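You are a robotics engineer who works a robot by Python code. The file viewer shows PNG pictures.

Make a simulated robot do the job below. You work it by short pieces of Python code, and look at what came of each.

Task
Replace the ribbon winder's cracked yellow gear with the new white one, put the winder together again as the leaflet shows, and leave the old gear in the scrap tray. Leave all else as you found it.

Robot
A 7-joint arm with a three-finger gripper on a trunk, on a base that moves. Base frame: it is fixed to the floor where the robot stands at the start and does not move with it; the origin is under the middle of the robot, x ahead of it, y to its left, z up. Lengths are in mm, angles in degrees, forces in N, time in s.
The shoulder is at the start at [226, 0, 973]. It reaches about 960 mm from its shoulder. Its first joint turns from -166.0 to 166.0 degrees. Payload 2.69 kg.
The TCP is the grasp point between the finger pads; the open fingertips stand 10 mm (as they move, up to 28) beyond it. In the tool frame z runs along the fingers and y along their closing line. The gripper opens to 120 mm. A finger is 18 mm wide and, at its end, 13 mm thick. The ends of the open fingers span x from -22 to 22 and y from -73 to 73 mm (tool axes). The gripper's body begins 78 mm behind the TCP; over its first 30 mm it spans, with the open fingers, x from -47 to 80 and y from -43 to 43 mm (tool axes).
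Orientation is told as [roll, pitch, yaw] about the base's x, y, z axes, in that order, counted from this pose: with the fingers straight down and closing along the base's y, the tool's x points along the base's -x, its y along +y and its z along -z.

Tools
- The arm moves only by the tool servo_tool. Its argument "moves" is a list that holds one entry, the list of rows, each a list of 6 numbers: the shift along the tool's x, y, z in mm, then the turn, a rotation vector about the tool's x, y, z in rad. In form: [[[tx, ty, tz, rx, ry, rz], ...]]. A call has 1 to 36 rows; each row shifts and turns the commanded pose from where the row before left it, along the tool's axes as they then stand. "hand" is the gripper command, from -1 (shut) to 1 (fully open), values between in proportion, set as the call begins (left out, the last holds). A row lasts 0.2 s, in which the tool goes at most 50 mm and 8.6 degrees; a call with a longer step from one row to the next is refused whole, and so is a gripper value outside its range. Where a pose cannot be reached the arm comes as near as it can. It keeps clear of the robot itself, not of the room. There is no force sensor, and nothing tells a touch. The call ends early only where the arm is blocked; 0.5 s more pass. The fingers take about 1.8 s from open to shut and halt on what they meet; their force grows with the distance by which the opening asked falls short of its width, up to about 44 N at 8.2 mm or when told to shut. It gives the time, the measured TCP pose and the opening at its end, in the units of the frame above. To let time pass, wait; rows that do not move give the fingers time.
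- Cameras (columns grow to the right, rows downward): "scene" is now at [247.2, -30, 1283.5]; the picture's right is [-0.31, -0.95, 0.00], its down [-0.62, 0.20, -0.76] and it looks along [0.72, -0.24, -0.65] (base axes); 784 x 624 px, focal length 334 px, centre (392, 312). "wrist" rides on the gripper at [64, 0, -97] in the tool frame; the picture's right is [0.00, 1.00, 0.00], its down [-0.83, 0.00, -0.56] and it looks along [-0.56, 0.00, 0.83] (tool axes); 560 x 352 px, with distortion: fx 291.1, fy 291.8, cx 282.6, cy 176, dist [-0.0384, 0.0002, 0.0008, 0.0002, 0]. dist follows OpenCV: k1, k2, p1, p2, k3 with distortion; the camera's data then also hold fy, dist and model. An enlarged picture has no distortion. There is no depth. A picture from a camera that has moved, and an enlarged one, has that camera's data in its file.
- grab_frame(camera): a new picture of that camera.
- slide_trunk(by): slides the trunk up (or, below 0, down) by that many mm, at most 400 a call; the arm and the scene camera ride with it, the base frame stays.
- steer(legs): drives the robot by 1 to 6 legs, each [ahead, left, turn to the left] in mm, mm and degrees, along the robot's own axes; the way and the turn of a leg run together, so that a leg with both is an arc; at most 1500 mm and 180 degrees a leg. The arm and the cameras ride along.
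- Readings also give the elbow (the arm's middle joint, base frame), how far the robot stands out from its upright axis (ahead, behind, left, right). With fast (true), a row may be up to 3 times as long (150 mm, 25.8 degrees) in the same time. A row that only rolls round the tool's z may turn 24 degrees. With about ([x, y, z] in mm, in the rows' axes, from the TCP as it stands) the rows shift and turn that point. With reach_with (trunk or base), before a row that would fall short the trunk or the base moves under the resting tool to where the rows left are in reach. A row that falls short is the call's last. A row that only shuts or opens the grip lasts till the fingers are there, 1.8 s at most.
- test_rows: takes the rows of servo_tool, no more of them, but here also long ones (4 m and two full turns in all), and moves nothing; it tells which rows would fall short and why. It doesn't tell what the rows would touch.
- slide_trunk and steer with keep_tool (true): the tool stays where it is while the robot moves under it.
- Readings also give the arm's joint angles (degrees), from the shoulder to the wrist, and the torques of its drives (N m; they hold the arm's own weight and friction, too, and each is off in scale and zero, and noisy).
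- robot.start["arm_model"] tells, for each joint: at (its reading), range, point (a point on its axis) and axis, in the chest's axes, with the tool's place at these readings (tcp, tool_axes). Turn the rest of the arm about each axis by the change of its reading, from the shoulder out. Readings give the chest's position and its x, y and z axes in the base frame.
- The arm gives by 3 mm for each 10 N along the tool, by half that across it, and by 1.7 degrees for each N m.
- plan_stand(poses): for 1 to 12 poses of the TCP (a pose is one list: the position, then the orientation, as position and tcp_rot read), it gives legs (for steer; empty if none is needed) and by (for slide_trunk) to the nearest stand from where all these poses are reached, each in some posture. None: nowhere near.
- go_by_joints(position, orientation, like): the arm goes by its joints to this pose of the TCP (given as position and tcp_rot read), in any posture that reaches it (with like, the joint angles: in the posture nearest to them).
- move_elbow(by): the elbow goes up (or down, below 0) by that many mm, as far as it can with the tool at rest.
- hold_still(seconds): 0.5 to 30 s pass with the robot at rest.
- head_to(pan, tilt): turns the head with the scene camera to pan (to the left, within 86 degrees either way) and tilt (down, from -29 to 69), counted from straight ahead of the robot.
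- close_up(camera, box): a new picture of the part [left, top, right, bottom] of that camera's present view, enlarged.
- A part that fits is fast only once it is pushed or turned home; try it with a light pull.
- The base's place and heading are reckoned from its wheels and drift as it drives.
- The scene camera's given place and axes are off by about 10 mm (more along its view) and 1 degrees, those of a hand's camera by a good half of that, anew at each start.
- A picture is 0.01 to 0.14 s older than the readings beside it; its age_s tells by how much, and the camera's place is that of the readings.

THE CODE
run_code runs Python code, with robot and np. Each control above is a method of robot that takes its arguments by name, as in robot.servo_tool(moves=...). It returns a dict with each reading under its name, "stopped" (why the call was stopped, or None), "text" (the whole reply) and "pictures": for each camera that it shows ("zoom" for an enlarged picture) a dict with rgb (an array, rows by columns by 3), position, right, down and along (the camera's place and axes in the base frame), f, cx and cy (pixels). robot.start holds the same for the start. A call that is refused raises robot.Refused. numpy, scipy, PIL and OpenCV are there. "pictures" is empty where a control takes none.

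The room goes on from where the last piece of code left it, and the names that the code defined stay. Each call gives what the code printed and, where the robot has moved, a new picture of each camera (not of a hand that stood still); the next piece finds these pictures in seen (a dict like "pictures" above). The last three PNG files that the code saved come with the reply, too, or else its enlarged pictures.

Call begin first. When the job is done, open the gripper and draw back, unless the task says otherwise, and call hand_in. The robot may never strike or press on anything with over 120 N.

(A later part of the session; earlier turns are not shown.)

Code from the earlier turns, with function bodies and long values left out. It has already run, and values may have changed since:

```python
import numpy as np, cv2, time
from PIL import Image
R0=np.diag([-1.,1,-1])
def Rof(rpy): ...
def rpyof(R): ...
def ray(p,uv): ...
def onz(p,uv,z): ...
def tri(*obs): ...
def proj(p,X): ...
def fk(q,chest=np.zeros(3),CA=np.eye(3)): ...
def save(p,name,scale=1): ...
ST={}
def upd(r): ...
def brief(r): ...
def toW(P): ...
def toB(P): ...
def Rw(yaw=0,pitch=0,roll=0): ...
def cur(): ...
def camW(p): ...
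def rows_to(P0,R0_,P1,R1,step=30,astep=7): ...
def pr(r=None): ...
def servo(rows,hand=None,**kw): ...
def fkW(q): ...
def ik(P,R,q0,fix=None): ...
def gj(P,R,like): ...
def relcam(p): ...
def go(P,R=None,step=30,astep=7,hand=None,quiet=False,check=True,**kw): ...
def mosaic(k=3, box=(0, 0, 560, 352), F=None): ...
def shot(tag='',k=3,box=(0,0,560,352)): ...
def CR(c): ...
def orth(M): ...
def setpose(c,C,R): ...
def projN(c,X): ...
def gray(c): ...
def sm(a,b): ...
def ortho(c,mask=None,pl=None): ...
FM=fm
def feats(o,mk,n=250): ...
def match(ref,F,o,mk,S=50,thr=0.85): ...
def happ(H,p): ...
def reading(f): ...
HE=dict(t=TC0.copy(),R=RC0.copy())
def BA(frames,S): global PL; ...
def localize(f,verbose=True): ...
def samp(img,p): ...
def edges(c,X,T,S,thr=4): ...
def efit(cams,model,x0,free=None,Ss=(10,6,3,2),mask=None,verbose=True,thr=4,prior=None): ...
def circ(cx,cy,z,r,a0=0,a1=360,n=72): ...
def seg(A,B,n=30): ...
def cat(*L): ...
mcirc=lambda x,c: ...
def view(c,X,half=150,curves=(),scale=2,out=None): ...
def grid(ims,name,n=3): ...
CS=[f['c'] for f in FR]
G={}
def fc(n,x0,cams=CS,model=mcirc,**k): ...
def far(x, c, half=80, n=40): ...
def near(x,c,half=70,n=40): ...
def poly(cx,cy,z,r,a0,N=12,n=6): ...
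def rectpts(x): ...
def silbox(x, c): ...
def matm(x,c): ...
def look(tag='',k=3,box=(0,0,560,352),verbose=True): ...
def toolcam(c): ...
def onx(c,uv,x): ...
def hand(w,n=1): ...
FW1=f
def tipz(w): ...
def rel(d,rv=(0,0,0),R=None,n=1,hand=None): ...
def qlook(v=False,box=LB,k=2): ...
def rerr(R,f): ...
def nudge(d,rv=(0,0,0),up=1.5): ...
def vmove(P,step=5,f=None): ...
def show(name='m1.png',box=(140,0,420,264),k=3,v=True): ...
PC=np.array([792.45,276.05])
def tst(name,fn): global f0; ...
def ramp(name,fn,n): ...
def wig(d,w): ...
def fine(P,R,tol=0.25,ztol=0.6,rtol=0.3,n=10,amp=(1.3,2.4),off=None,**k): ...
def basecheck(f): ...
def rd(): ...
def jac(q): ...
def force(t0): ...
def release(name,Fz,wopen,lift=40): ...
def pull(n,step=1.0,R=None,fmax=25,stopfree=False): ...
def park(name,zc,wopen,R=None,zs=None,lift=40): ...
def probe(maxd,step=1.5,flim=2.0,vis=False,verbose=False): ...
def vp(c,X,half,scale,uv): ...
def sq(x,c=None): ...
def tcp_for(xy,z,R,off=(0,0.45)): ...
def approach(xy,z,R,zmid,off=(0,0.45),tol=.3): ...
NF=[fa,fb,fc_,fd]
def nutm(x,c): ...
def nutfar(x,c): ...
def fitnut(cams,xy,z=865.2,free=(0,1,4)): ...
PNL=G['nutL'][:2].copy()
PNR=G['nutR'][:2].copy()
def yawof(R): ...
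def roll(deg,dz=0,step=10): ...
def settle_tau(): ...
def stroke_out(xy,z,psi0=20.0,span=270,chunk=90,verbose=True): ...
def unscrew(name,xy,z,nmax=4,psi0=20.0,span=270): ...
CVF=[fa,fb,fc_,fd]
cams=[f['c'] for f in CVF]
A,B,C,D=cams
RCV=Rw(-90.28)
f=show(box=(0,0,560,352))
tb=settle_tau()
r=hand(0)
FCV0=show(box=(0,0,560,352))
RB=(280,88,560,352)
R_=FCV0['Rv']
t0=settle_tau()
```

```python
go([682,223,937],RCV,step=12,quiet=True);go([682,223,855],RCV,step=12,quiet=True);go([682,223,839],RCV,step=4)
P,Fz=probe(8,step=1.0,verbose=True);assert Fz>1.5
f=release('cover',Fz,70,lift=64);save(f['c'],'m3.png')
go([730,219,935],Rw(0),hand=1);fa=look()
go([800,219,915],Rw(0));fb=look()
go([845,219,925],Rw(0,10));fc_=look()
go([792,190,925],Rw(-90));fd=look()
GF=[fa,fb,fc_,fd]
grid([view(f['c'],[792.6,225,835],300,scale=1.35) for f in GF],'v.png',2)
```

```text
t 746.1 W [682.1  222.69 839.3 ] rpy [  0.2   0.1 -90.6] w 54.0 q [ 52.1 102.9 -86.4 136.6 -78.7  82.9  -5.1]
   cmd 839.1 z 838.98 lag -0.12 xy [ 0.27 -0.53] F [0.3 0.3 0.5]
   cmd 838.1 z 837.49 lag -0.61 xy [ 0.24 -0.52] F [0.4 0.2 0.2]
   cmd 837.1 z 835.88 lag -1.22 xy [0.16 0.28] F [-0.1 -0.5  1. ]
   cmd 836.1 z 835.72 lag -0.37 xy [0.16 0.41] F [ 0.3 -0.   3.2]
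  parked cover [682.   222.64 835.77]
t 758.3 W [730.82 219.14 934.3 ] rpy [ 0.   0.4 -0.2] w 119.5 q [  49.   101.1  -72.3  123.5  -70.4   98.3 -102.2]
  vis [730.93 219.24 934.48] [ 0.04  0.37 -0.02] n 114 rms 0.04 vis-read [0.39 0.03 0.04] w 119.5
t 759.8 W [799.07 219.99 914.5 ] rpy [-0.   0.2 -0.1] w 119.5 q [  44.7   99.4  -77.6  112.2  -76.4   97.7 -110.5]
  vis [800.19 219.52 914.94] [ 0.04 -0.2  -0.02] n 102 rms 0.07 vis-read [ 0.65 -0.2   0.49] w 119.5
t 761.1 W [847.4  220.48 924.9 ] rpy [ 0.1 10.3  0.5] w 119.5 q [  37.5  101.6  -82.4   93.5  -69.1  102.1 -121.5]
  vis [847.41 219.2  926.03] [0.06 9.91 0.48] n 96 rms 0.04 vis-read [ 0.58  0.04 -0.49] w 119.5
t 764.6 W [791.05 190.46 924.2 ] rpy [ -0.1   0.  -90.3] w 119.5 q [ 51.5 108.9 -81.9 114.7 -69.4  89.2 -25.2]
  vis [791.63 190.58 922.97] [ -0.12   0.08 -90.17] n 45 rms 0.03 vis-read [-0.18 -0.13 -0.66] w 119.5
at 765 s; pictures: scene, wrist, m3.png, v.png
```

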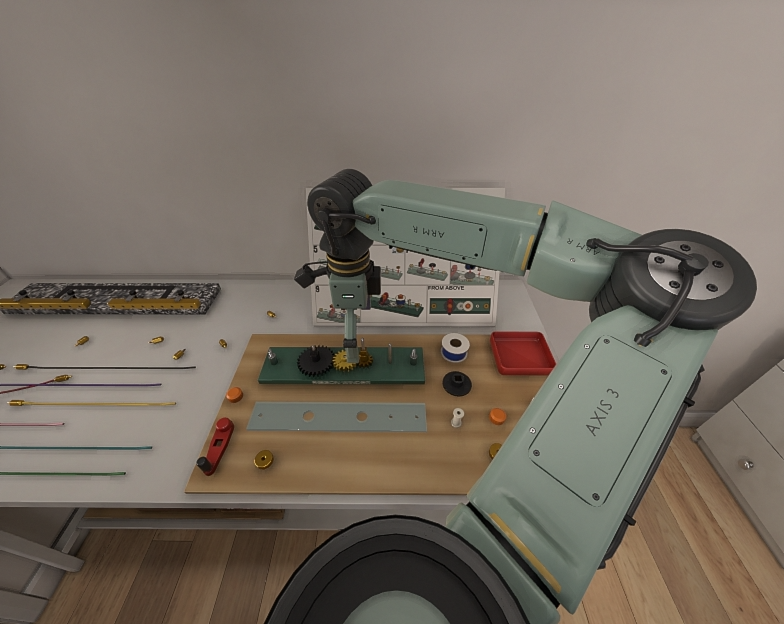

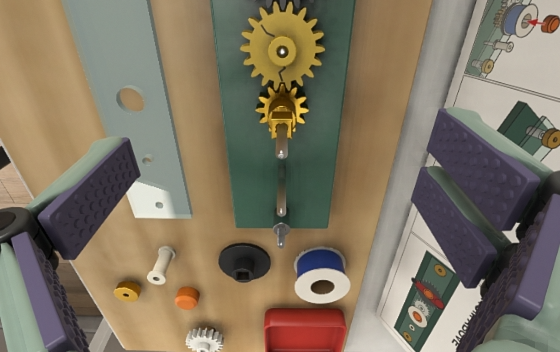

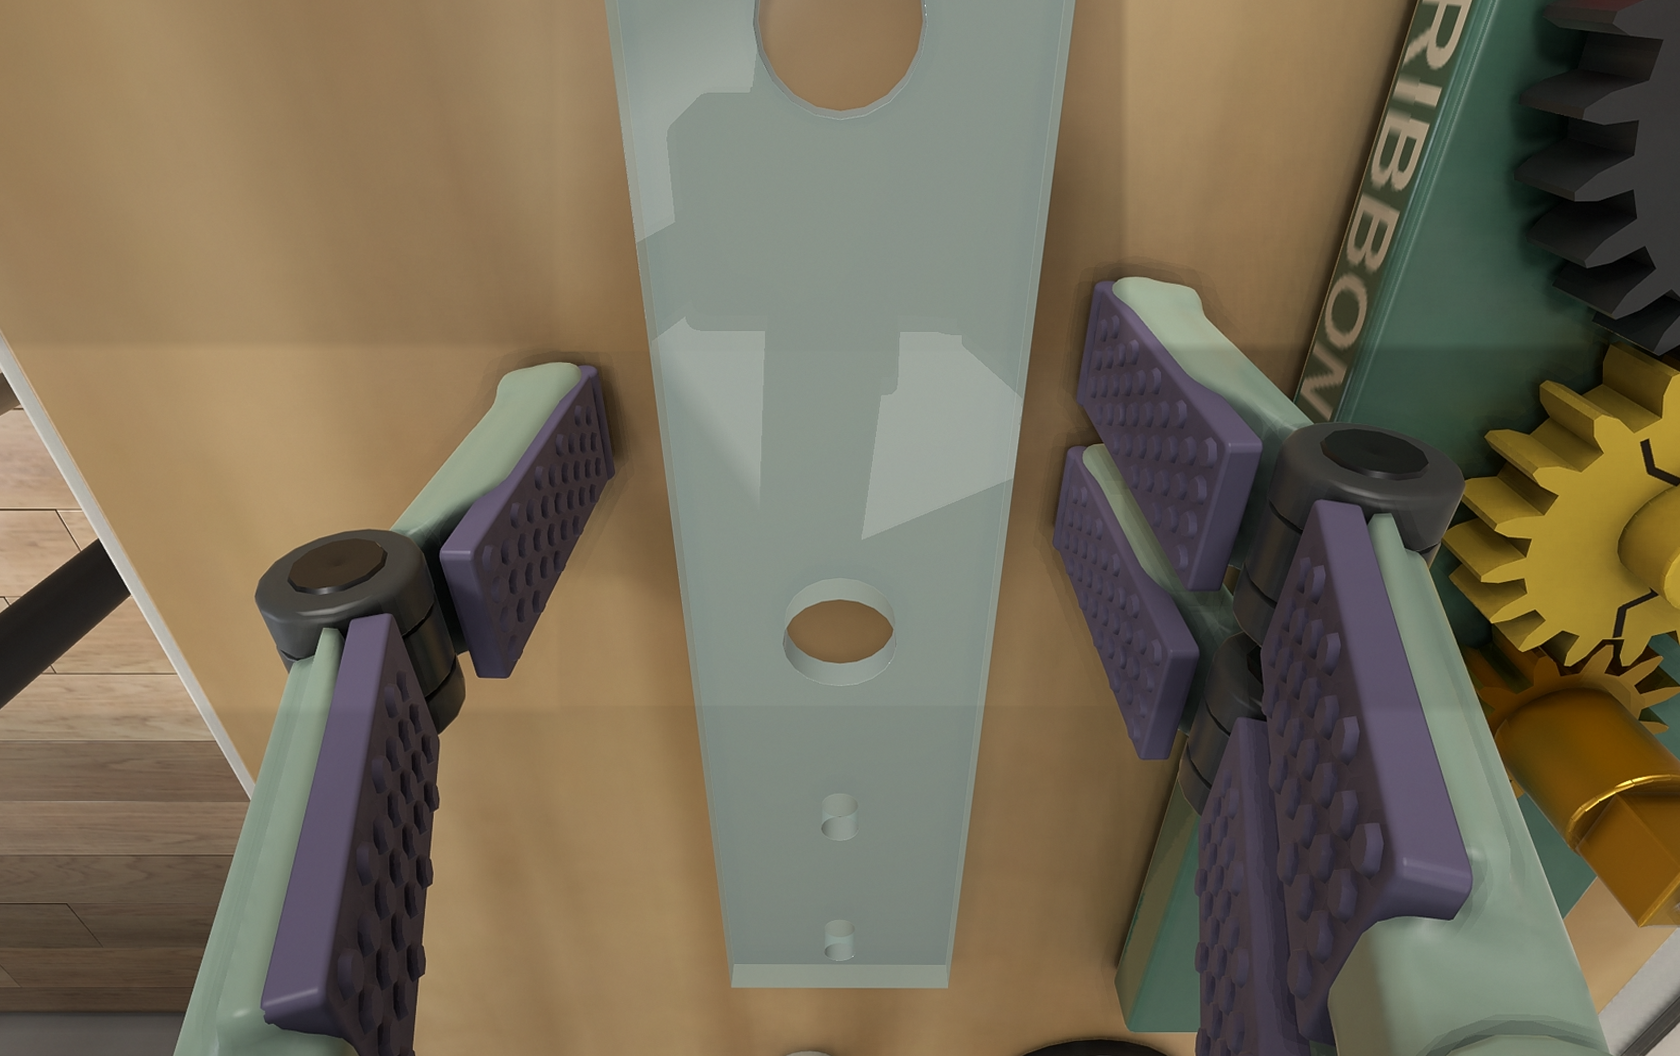

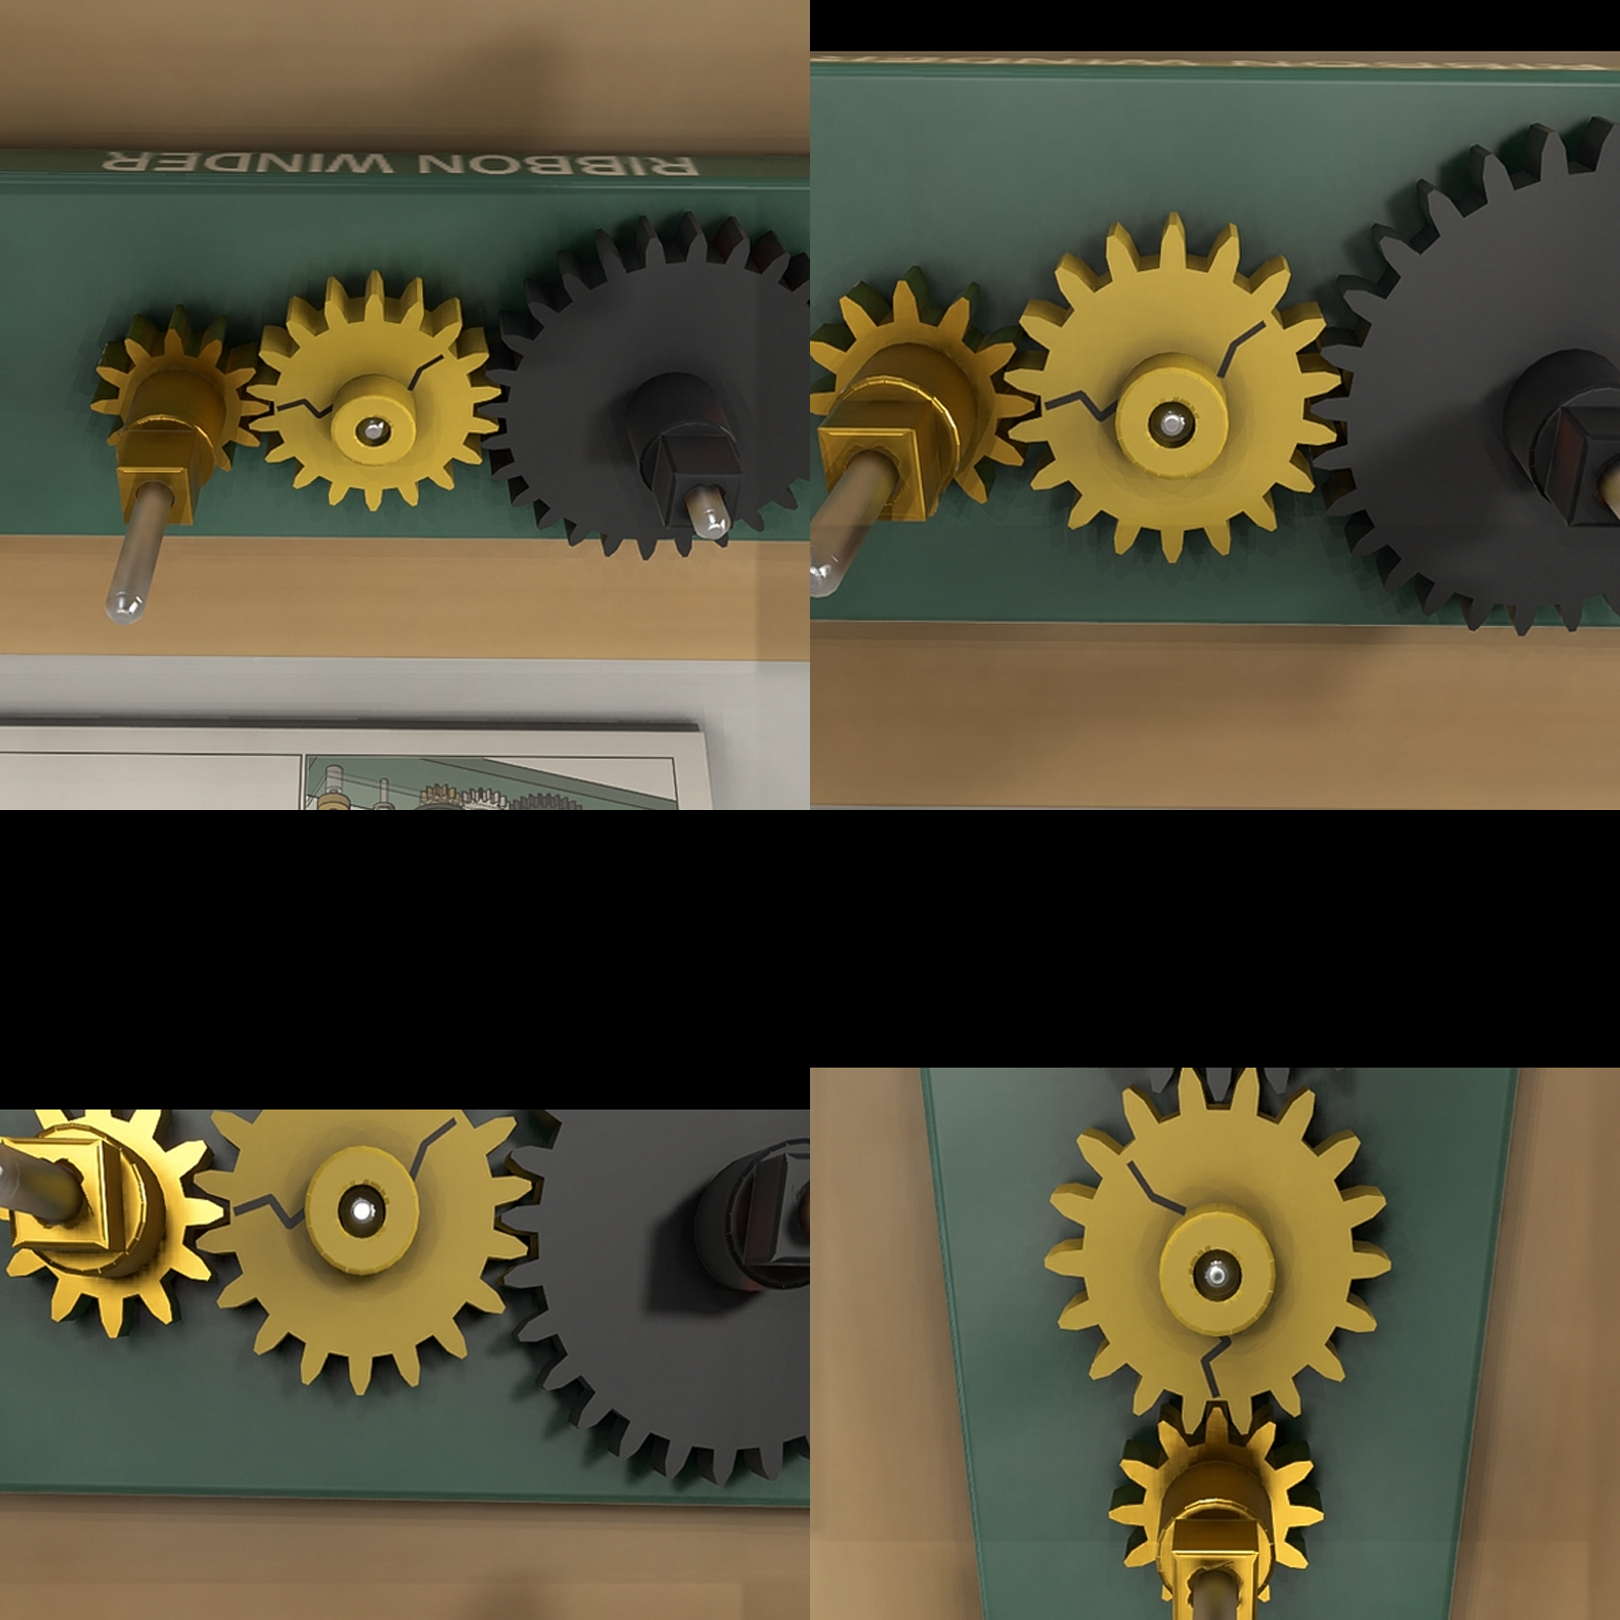

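```python
cams=[f['c'] for f in GF]
def gear(x,c=None,N=18,side=None):
    cx,cy,z,ph,rt,wt,rp,wp=x[:8];L=[]
    for k in range(N):
        a=np.radians(ph+360*k/N);u=np.array([np.cos(a),np.sin(a),0]);v=np.array([-u[1],u[0],0]);o=np.array([cx,cy,z])
        for s in(1,-1):
            A_,B_=o+u*rp+s*v*wp,o+u*rt+s*v*wt
            X,T=seg(A_*.85+B_*.15,A_*.15+B_*.85,3)
            if c is not None and side:
                nn=s*v+u*(wp-wt)/(rt-rp)
                if (c['position']-X[1])@nn>0: X=X-np.array([0,0,x[8]])*0;X[:]=np.nan
            L.append((X,T))
    X,T=cat(*L);return X,T
def gearsil(N):
    cache={}
    def m(x,c):
        X,T=gear(x,None,N);key=id(c)
        if key not in cache: cache[key]=~np.isnan(gear(np.r_[x[:8],0],c,N,True)[0][:,0])
        k=cache[key];return X[k],T[k]
    return m
A,B,C,D=cams;X1=[792.6,225,835]
print('pinI',*tri((A,vp(A,X1,300,1.35,(374,430))),(B,vp(B,X1,300,1.35,(1171-810,424))),(C,vp(C,X1,300,1.35,(362,1210-810))),(D,vp(D,X1,300,1.35,(1217-810,1275-810)))))
print('tip',*tri((A,vp(A,X1,300,1.35,(373,510))),(B,vp(B,X1,300,1.35,(1172-810,562))),(C,vp(C,X1,300,1.35,(360,1394-810))),(D,vp(D,X1,300,1.35,(1390-810,1265-810)))))
fc('yHub',[792.6,218.7,844,8],cams=cams,model=far,Ss=(6,3,2),thr=2)
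fc('yHole',[792.6,218.7,844,3.3],cams=cams,Ss=(5,3,2))
fc('yGear',[792.6,218.7,836,-.2,25,.5,22.5,1.5],cams=cams,model=gearsil(18),free=[0,1,2,3,5,7],Ss=(4,3,2))
grid([view(c,[792.6,219,835],170,[gear(G['yGear']),mcirc(G['yHub'],0),mcirc(G['yHole'],0)],scale=2.3) for c in(A,B)],'v.png',2)
print('base',(efit(cams,silbox,G['base'],free=[0,1,5],Ss=(6,4,2),verbose=False,mask=FM)-G['base'])[[0,1,5]])
```

```text
pinI [792.73 218.73 843.77] [0.16 0.12 0.06 0.09]
tip [817.39 218.64 836.01] [0.03 0.01 0.05 0.02]
yHub   fit [792.84 218.7  843.07   8.06] inl 115/119 of 160 rms 0.40
yHole   fit [792.79 218.68 844.03   3.32] inl 267/267 of 288 rms 0.12
yGear   fit [792.8  218.69 836.14  -0.2   25.     0.33  22.5    1.53] inl 226/226 of 264 rms 0.15
base [0.56 0.17 0.02]
at 765 s; pictures: v.png
```

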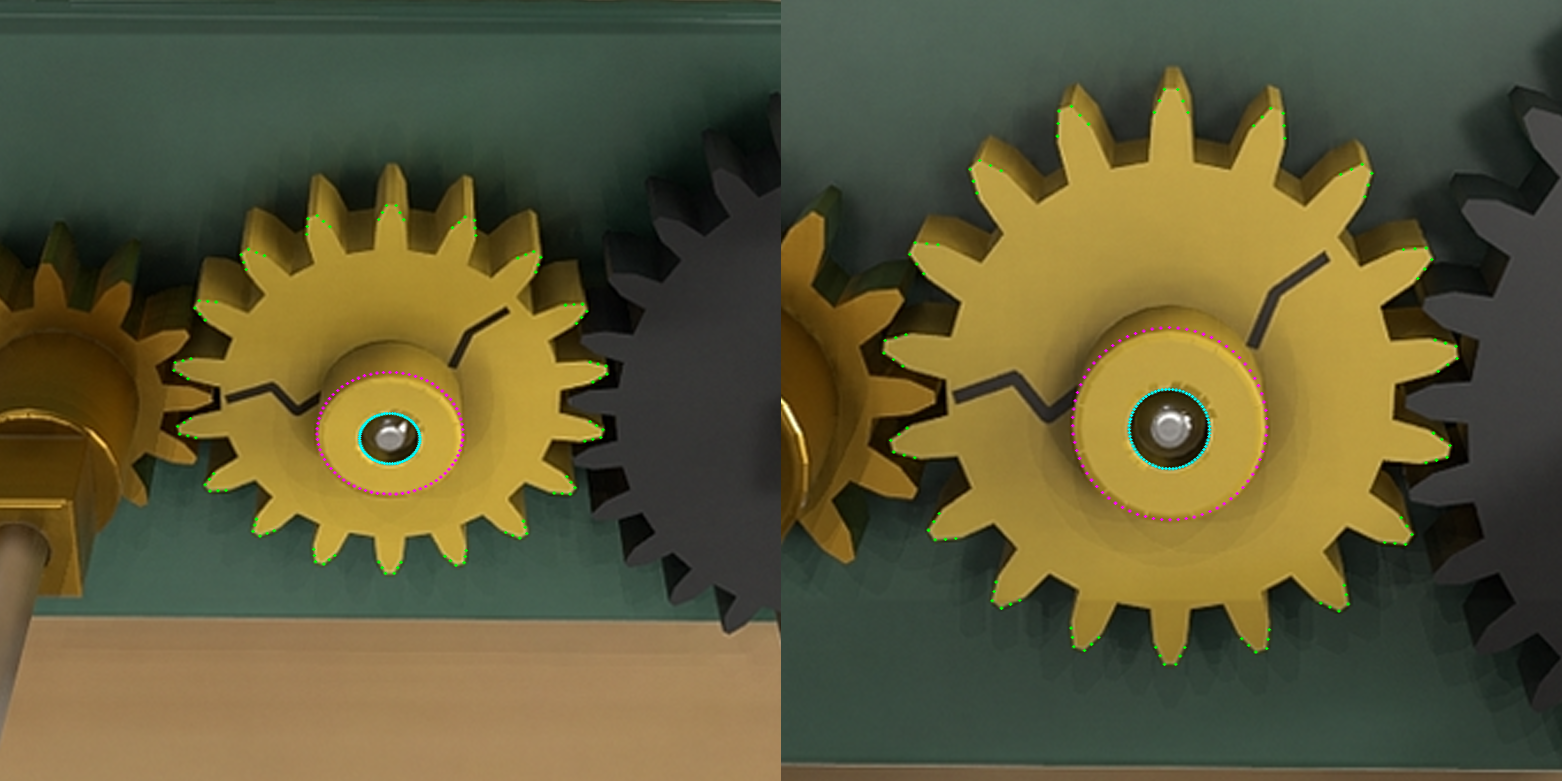

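```python
PI=np.array([792.78,218.70]);RG=Rw(-90.2)
go([PI[0]-1,PI[1],915],RG,hand=60/60-1,quiet=True)
qlook(box=RB);vmove(tcp_for(PI,880,RG,(0,1.0)));fine(tcp_for(PI,880,RG,(0,1.0)),RG,tol=.25,box=RB)
t0=settle_tau();vmove(tcp_for(PI,854.2,RG,(0,1.0)));print(force(t0))
f=show();print(efit([f['c']],gearsil(18),G['yGear'],free=[0,1,3],Ss=(5,3,2)))
```

```text
fine [791.88 218.79 880.21] [ -0.17  -0.01 -90.22] err [-0.1  -0.08 -0.21] it 3 n 25 w 60.5
[ 0.92 -0.48  0.11]
  vis [791.36 218.85 853.24] [ -0.17  -0.06 -90.23] n 0 rms 0.00 vis-read [ 0. -0.  0.] w 60.5
   fit [792.33 218.88 836.14  -0.17  25.     0.33  22.5    1.53] inl 53/53 of 60 rms 0.25
[792.33 218.88 836.14  -0.17  25.     0.33  22.5    1.53]
at 775 s; pictures: scene, wrist, m1.png
```

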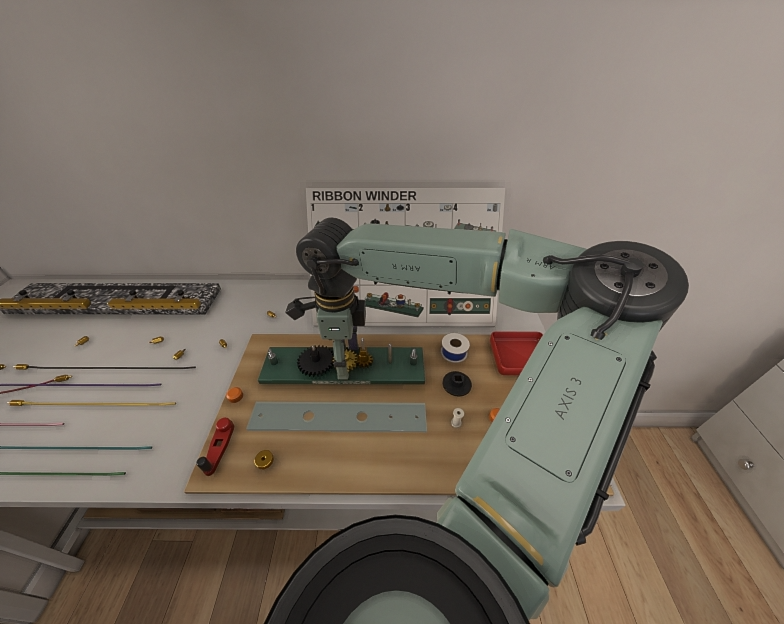

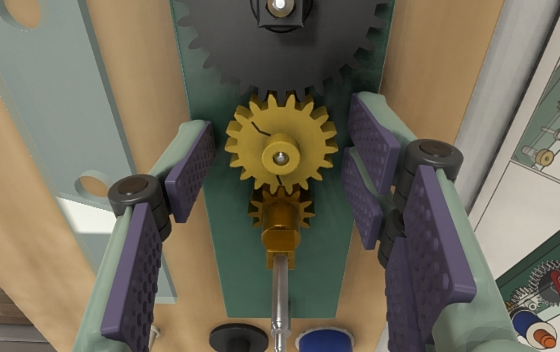

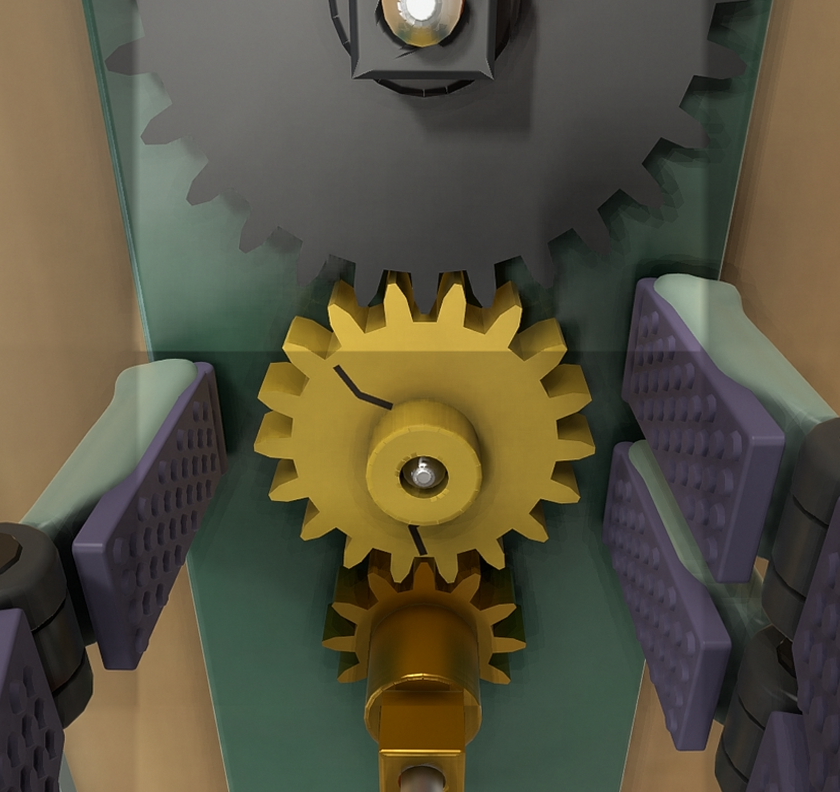

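```python
t0=settle_tau();r=hand(43);pr(r);print(force(t0));FY0=show('m1.png')
R_=Rw(-90.2)
for d in (2,3,4,5,8,10):
    rel([0,0,d],R=R_,n=max(1,int(d/2)));P,_=rd();F=force(t0);print(P,F.round(1),ST['width'])
    if np.abs(F).max()>6: raise RuntimeError('force')
FY1=show('m2.png')
def inhand(f,model,x0,free,**k):
    # fit in a level frame that rides with the tool: z up, X,Y as in the work frame at yaw 0
    c=setpose(f['cam'],R0@HE['t'],R0@HE['R']);c.pop('fl',None);x=efit([c],model,x0,free=free,**k);return x,c
x,c=inhand(FY1,gearsil(18),[0,1,-18,90,25,.33,22.5,1.53],[0,1,2,3],Ss=(8,5,3,2))
```

```text
t 776.8 W [790.86 219.04 854.3 ] rpy [ -0.2  -0.1 -90.2] w 48.1 q [ 46.3 105.1 -90.1 116.4 -76.3  83.4 -20.5]
[-0.48 -0.21  0.42]
  vis [791.44 218.77 853.29] [ -0.17  -0.06 -90.23] n 0 rms 0.00 vis-read [0. 0. 0.] w 48.1
[792.17 218.8  855.49] [-0.3 -0.5  0. ] 48.1
[792.12 218.87 858.5 ] [-0.2 -0.4  0.1] 48.1
[792.34 218.29 863.45] [-0.8 -0.3  1.1] 48.1
[791.96 218.42 867.31] [-0.6 -0.4  0.6] 48.1
[792.3  218.85 875.84] [-0.6 -0.2  0.3] 48.1
[792.65 218.32 885.4 ] [-1.4  0.4 -0.7] 48.1
  vis [792.25 218.73 886.46] [ -0.18  -0.04 -90.26] n 35 rms 0.03 vis-read [0.53 0.24 0.55] w 48.1
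   fit [  0.31   0.84 -17.75  90.06  25.     0.33  22.5    1.53] inl 56/56 of 60 rms 0.16
at 786 s; pictures: scene, wrist, m1.png, m2.png
```

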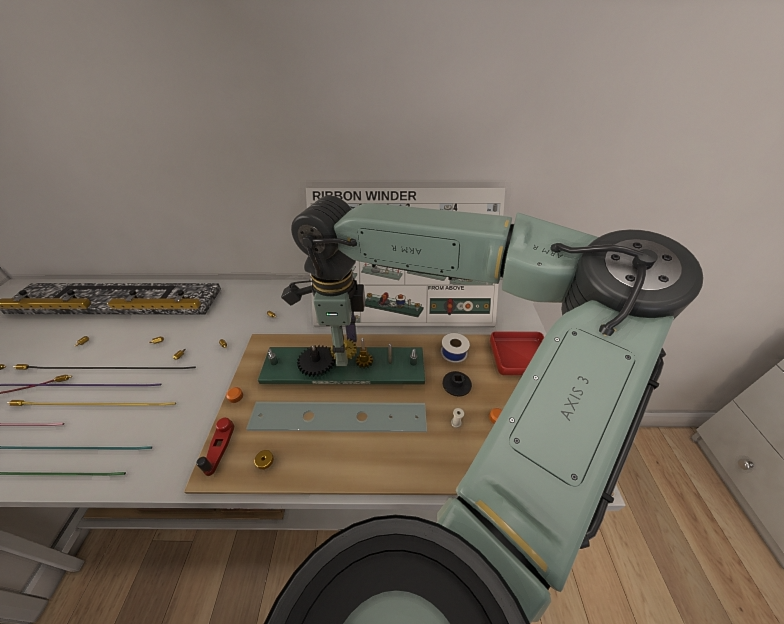

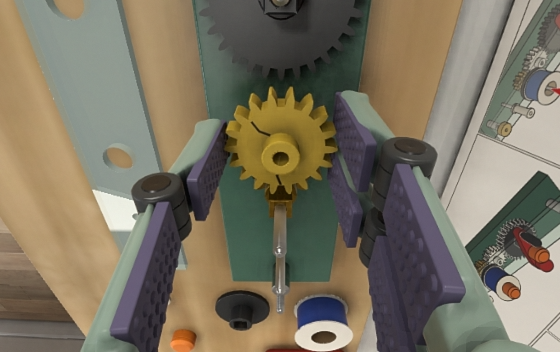

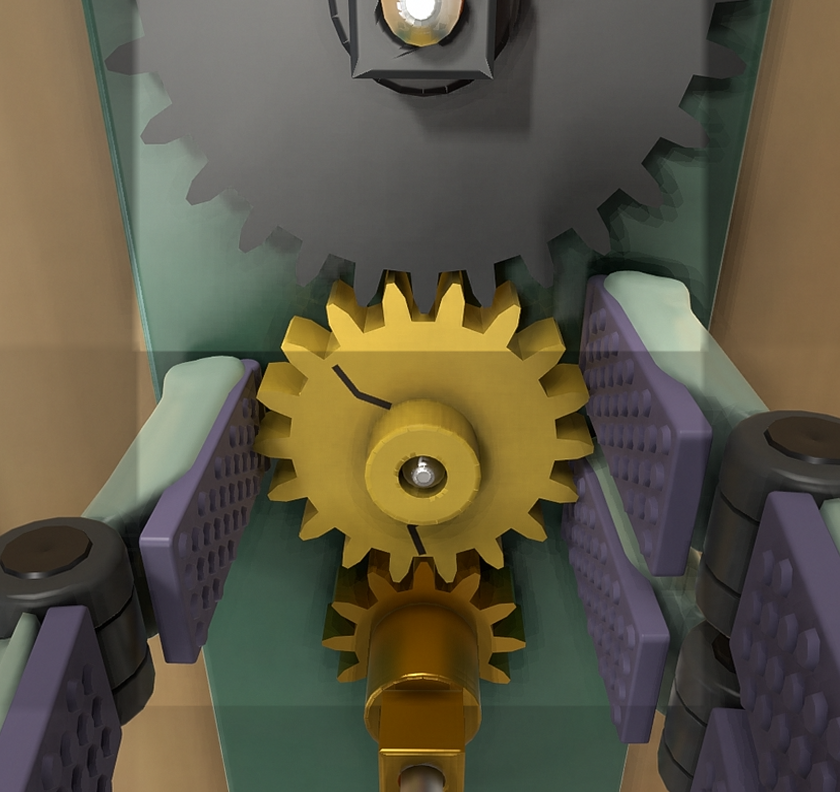

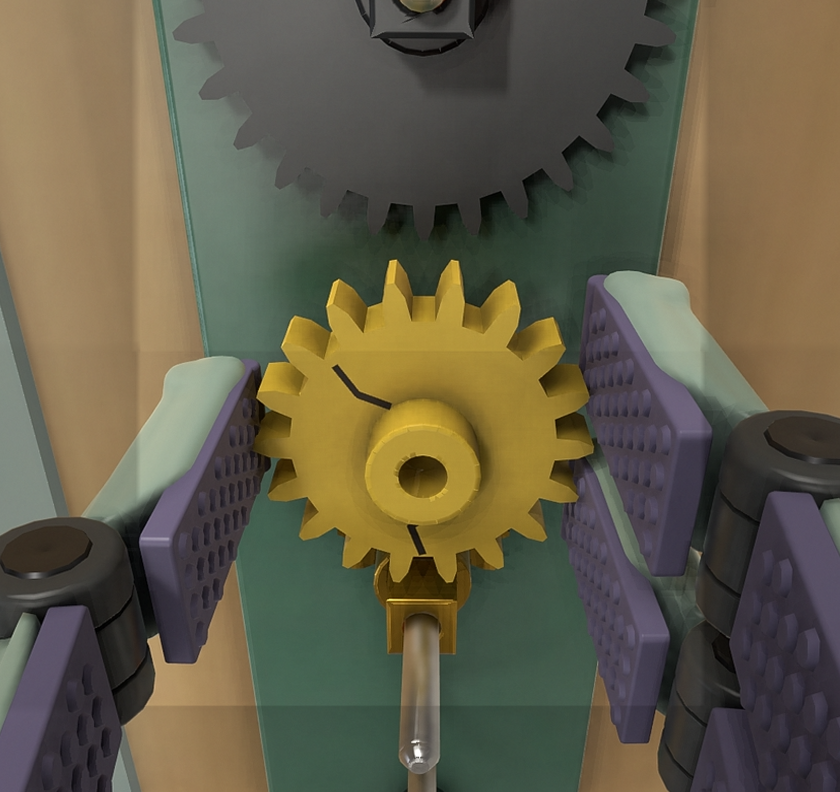

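```python
rel([0,0,64],R=R_,n=8)
go([822.5,-137.5,950],Rw(-4),step=20);go([822.5,-137.5,880],Rw(-4),step=15);f=show('m1.png',box=(0,0,560,352))
```

```text
t 791.9 W [ 823.48 -136.07  947.7 ] rpy [-0.1 -0.1 -4.2] w 48.1 q [  77.4  100.2  -77.    93.2  -78.9  102.1 -157.6]
t 793.2 W [ 823.64 -138.69  880.9 ] rpy [-0.1 -0.2 -3.6] w 48.1 q [  78.5   95.2  -82.    96.7  -83.8   97.2 -157.4]
  vis [ 823.63 -137.61  880.85] [ 0.01 -0.06 -3.64] n 15 rms 0.06 vis-read [-0.41  1.15  0.38] w 48.1
at 794 s; pictures: scene, wrist, m1.png
```

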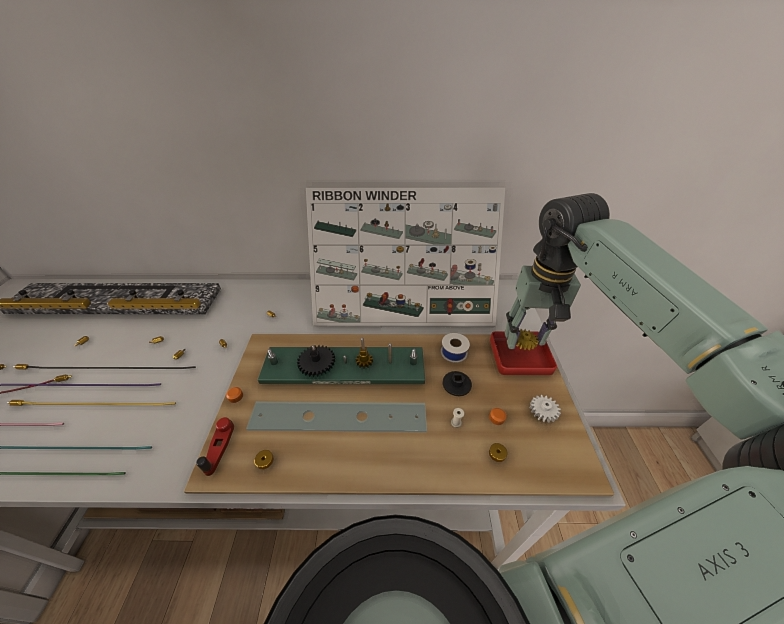

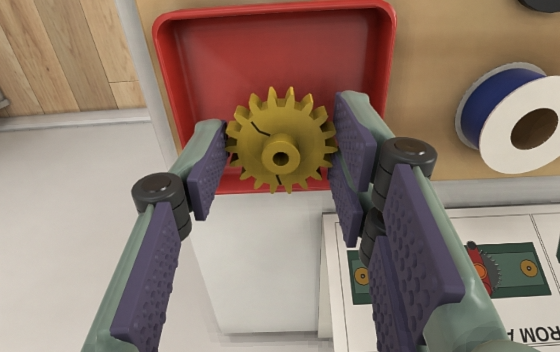

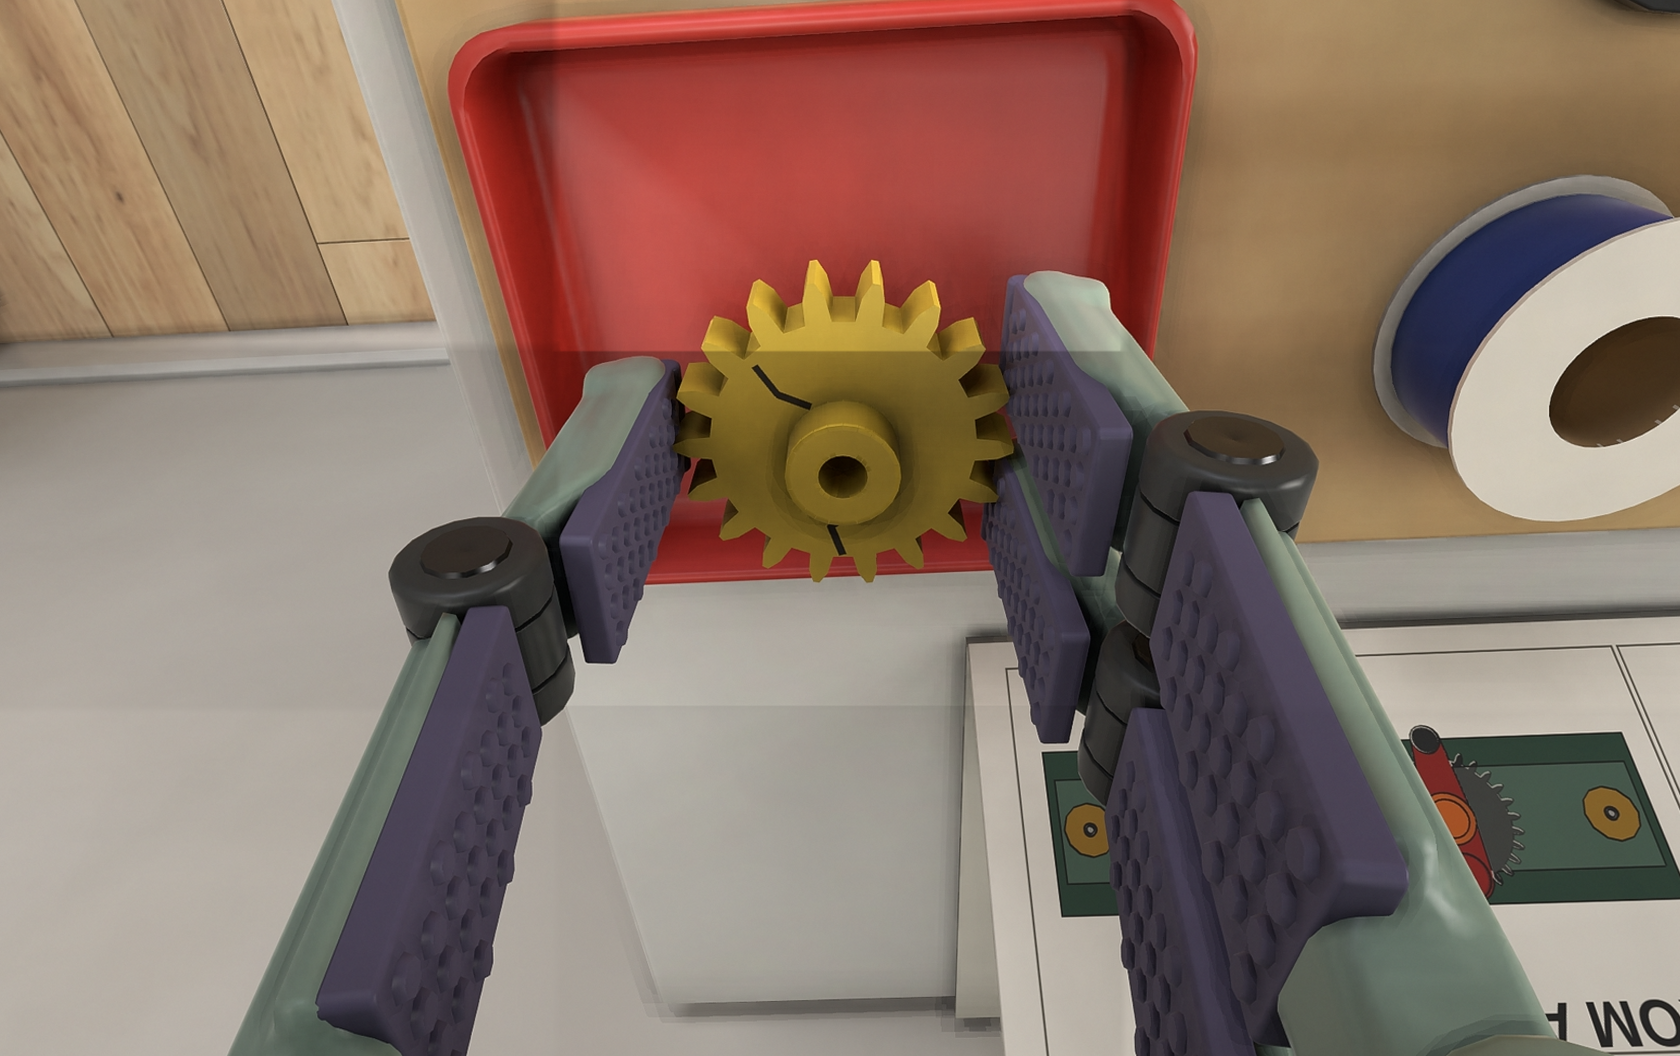

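```python
vmove([823,-138,850],step=6)
P,Fz=probe(15);assert Fz>1.5
f=release('old',Fz,57,lift=64);a=view(f['c'],(840,420),420,scale=.7);Image.fromarray(a).save('m3.png')
go([720,-130,925],Rw(0),hand=1);wa=look()
go([670,-100,900],Rw(0));wb=look()
go([700,-70,890],Rw(-70,-28));wc=look()
WF=[wa,wb,wc]
grid([view(f['c'],[691.5,-141,825],200,scale=1.4) for f in WF],'v.png',3)
```

```text
cmd 840.1 z 841.81 lag 1.71 xy [ 0.98 -0.46] F [ 0.5 -0.4  3.2]
  parked old [ 822.53 -138.9   841.81]
t 808.4 W [ 719.33 -130.2   923.7 ] rpy [ 0.5  0.2 -0.3] w 119.5 q [  93.2   97.   -74.5  113.4  -76.7  101.2 -157.1]
  vis [ 720.64 -129.74  924.59] [ 0.36  0.07 -0.35] n 39 rms 0.05 vis-read [0.69 1.07 0.49] w 119.5
t 809.9 W [671.71 -99.18 901.2 ] rpy [ 0.1 -0.2  0.2] w 119.5 q [  99.7   94.6  -74.5  125.9  -77.    99.5 -152.1]
  vis [ 671.8  -100.03  900.64] [ 0.19 -0.09  0.14] n 14 rms 0.03 vis-read [ 0.46 -0.12 -0.16] w 119.5
t 812.9 W [699.95 -72.5  889.3 ] rpy [ -0.2 -28.2 -69.9] w 119.5 q [ 89.2 105.6 -82.1 139.6 -98.1  98.  -59.7]
  vis [700.06 -72.53 889.76] [ -0.32 -28.12 -69.75] n 0 rms 0.00 vis-read [0. 0. 0.] w 119.5
at 813 s; pictures: scene, wrist, m3.png, v.png
```

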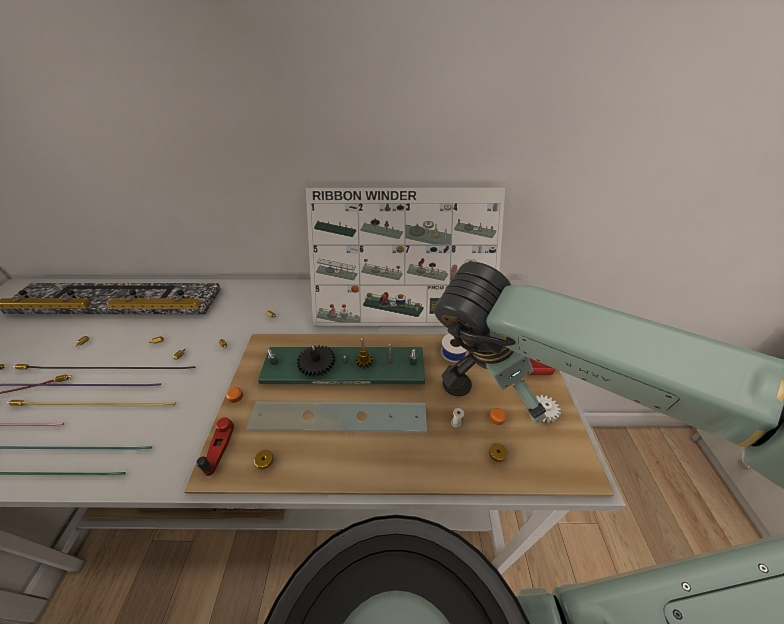

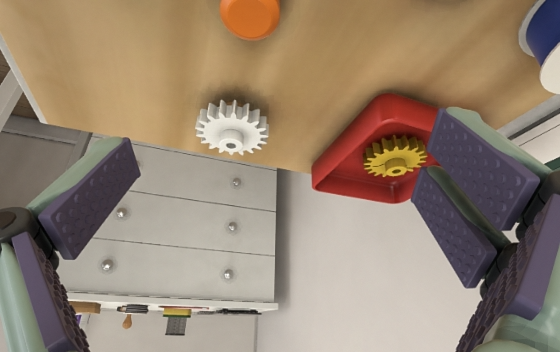

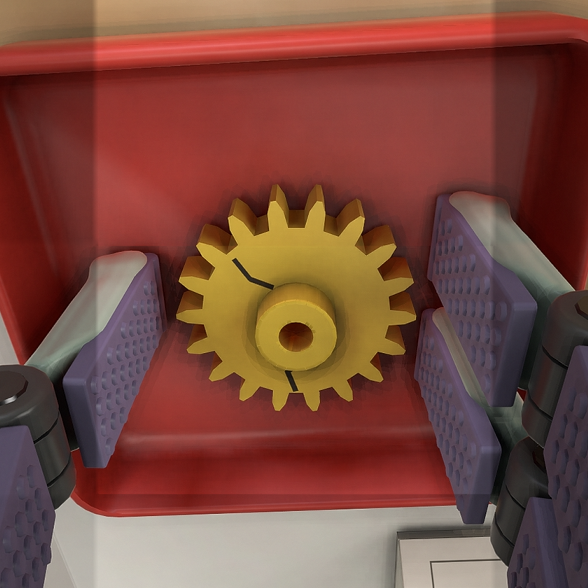

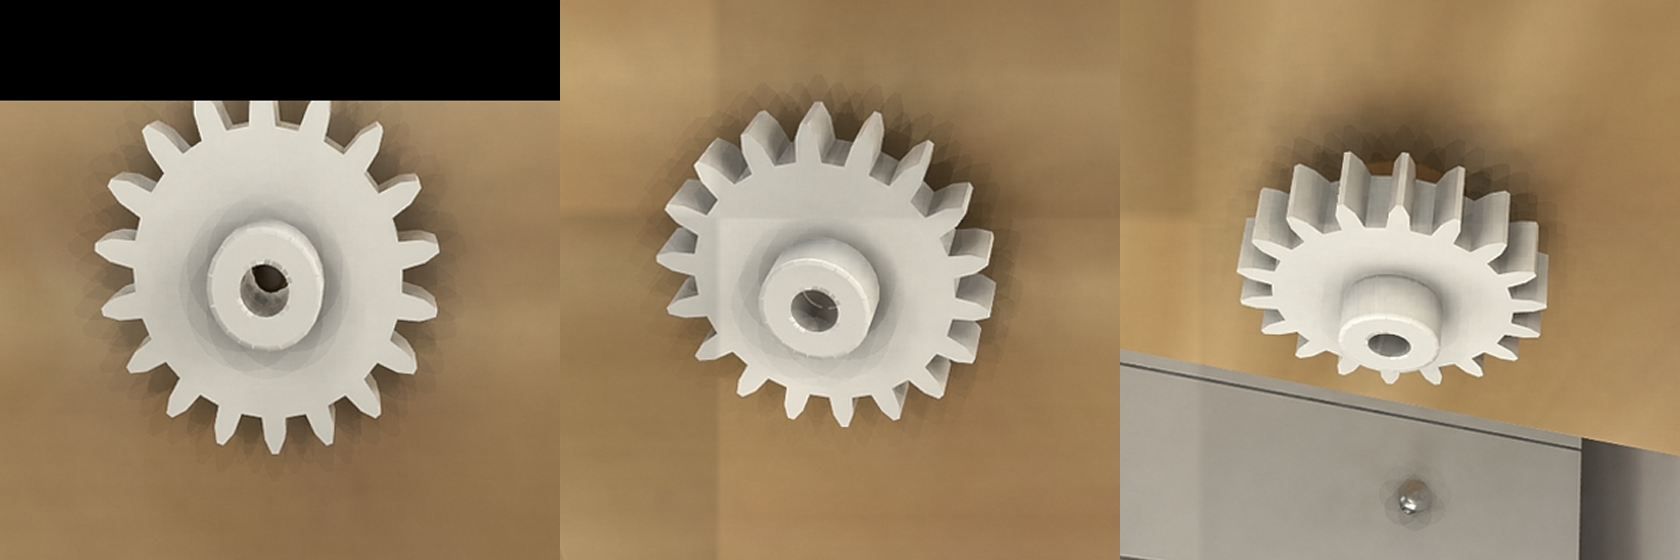

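```python
cams=[wa['c'],wb['c'],FW1['c']]
fc('wHole',[691.5,-141.1,836.6,3.3],cams=cams,Ss=(10,5,3,2))
x=G['wHole'];tip=onz(wa['c'],vp(wa['c'],[691.5,-141,825],200,1.4,(275,453)),x[2]-7.9);ph=np.degrees(np.arctan2(tip[1]-x[1],tip[0]-x[0]));print(tip,ph)
fc('wGear',[x[0],x[1],x[2]-7.9,ph,25,.33,22.5,1.53],cams=cams,model=gearsil(18),free=[0,1,2,3],Ss=(5,3,2))
g=G['wGear'];psi=(g[3]-90+10)%20-10
if psi>3: psi-=20
print('psi',psi)
go([700,-90,925],Rw(psi),hand=62/60-1);go([g[0],g[1],900],Rw(psi));f=qlook(True,box=(0,0,560,352))
print(efit([f['c']],gearsil(18),g,free=[0,1,3],Ss=(6,3,2)))
save(f['c'],'m1.png')
```

```text
wHole   fit [ 691.09 -142.68  835.95    3.33] inl 203/203 of 216 rms 0.28
[ 715.69 -142.71  828.05] -0.08164749402661609
wGear   fit [ 691.07 -142.67  827.99   -0.22   25.      0.33   22.5     1.53] inl 159/159 of 180 rms 0.27
psi -10.216770345845276
t 815.9 W [699.53 -88.76 925.2 ] rpy [  0.    0.  -10.3] w 62.0 q [  94.9  100.5  -74.4  121.2  -72.8   97.5 -140.8]
t 816.8 W [ 690.69 -143.19  899.7 ] rpy [  0.1   0.  -10.3] w 62.0 q [  99.4   97.3  -77.6  118.   -77.6   97.3 -149.3]
  vis [ 690.58 -142.39  899.98] [  0.03  -0.14 -10.42] n 0 rms 0.00 vis-read [0. 0. 0.] w 62.0
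   fit [ 690.29 -142.73  827.99   -0.29   25.      0.33   22.5     1.53] inl 60/60 of 60 rms 0.10
[ 690.29 -142.73  827.99   -0.29   25.      0.33   22.5     1.53]
at 817 s; pictures: scene, wrist, m1.png
```

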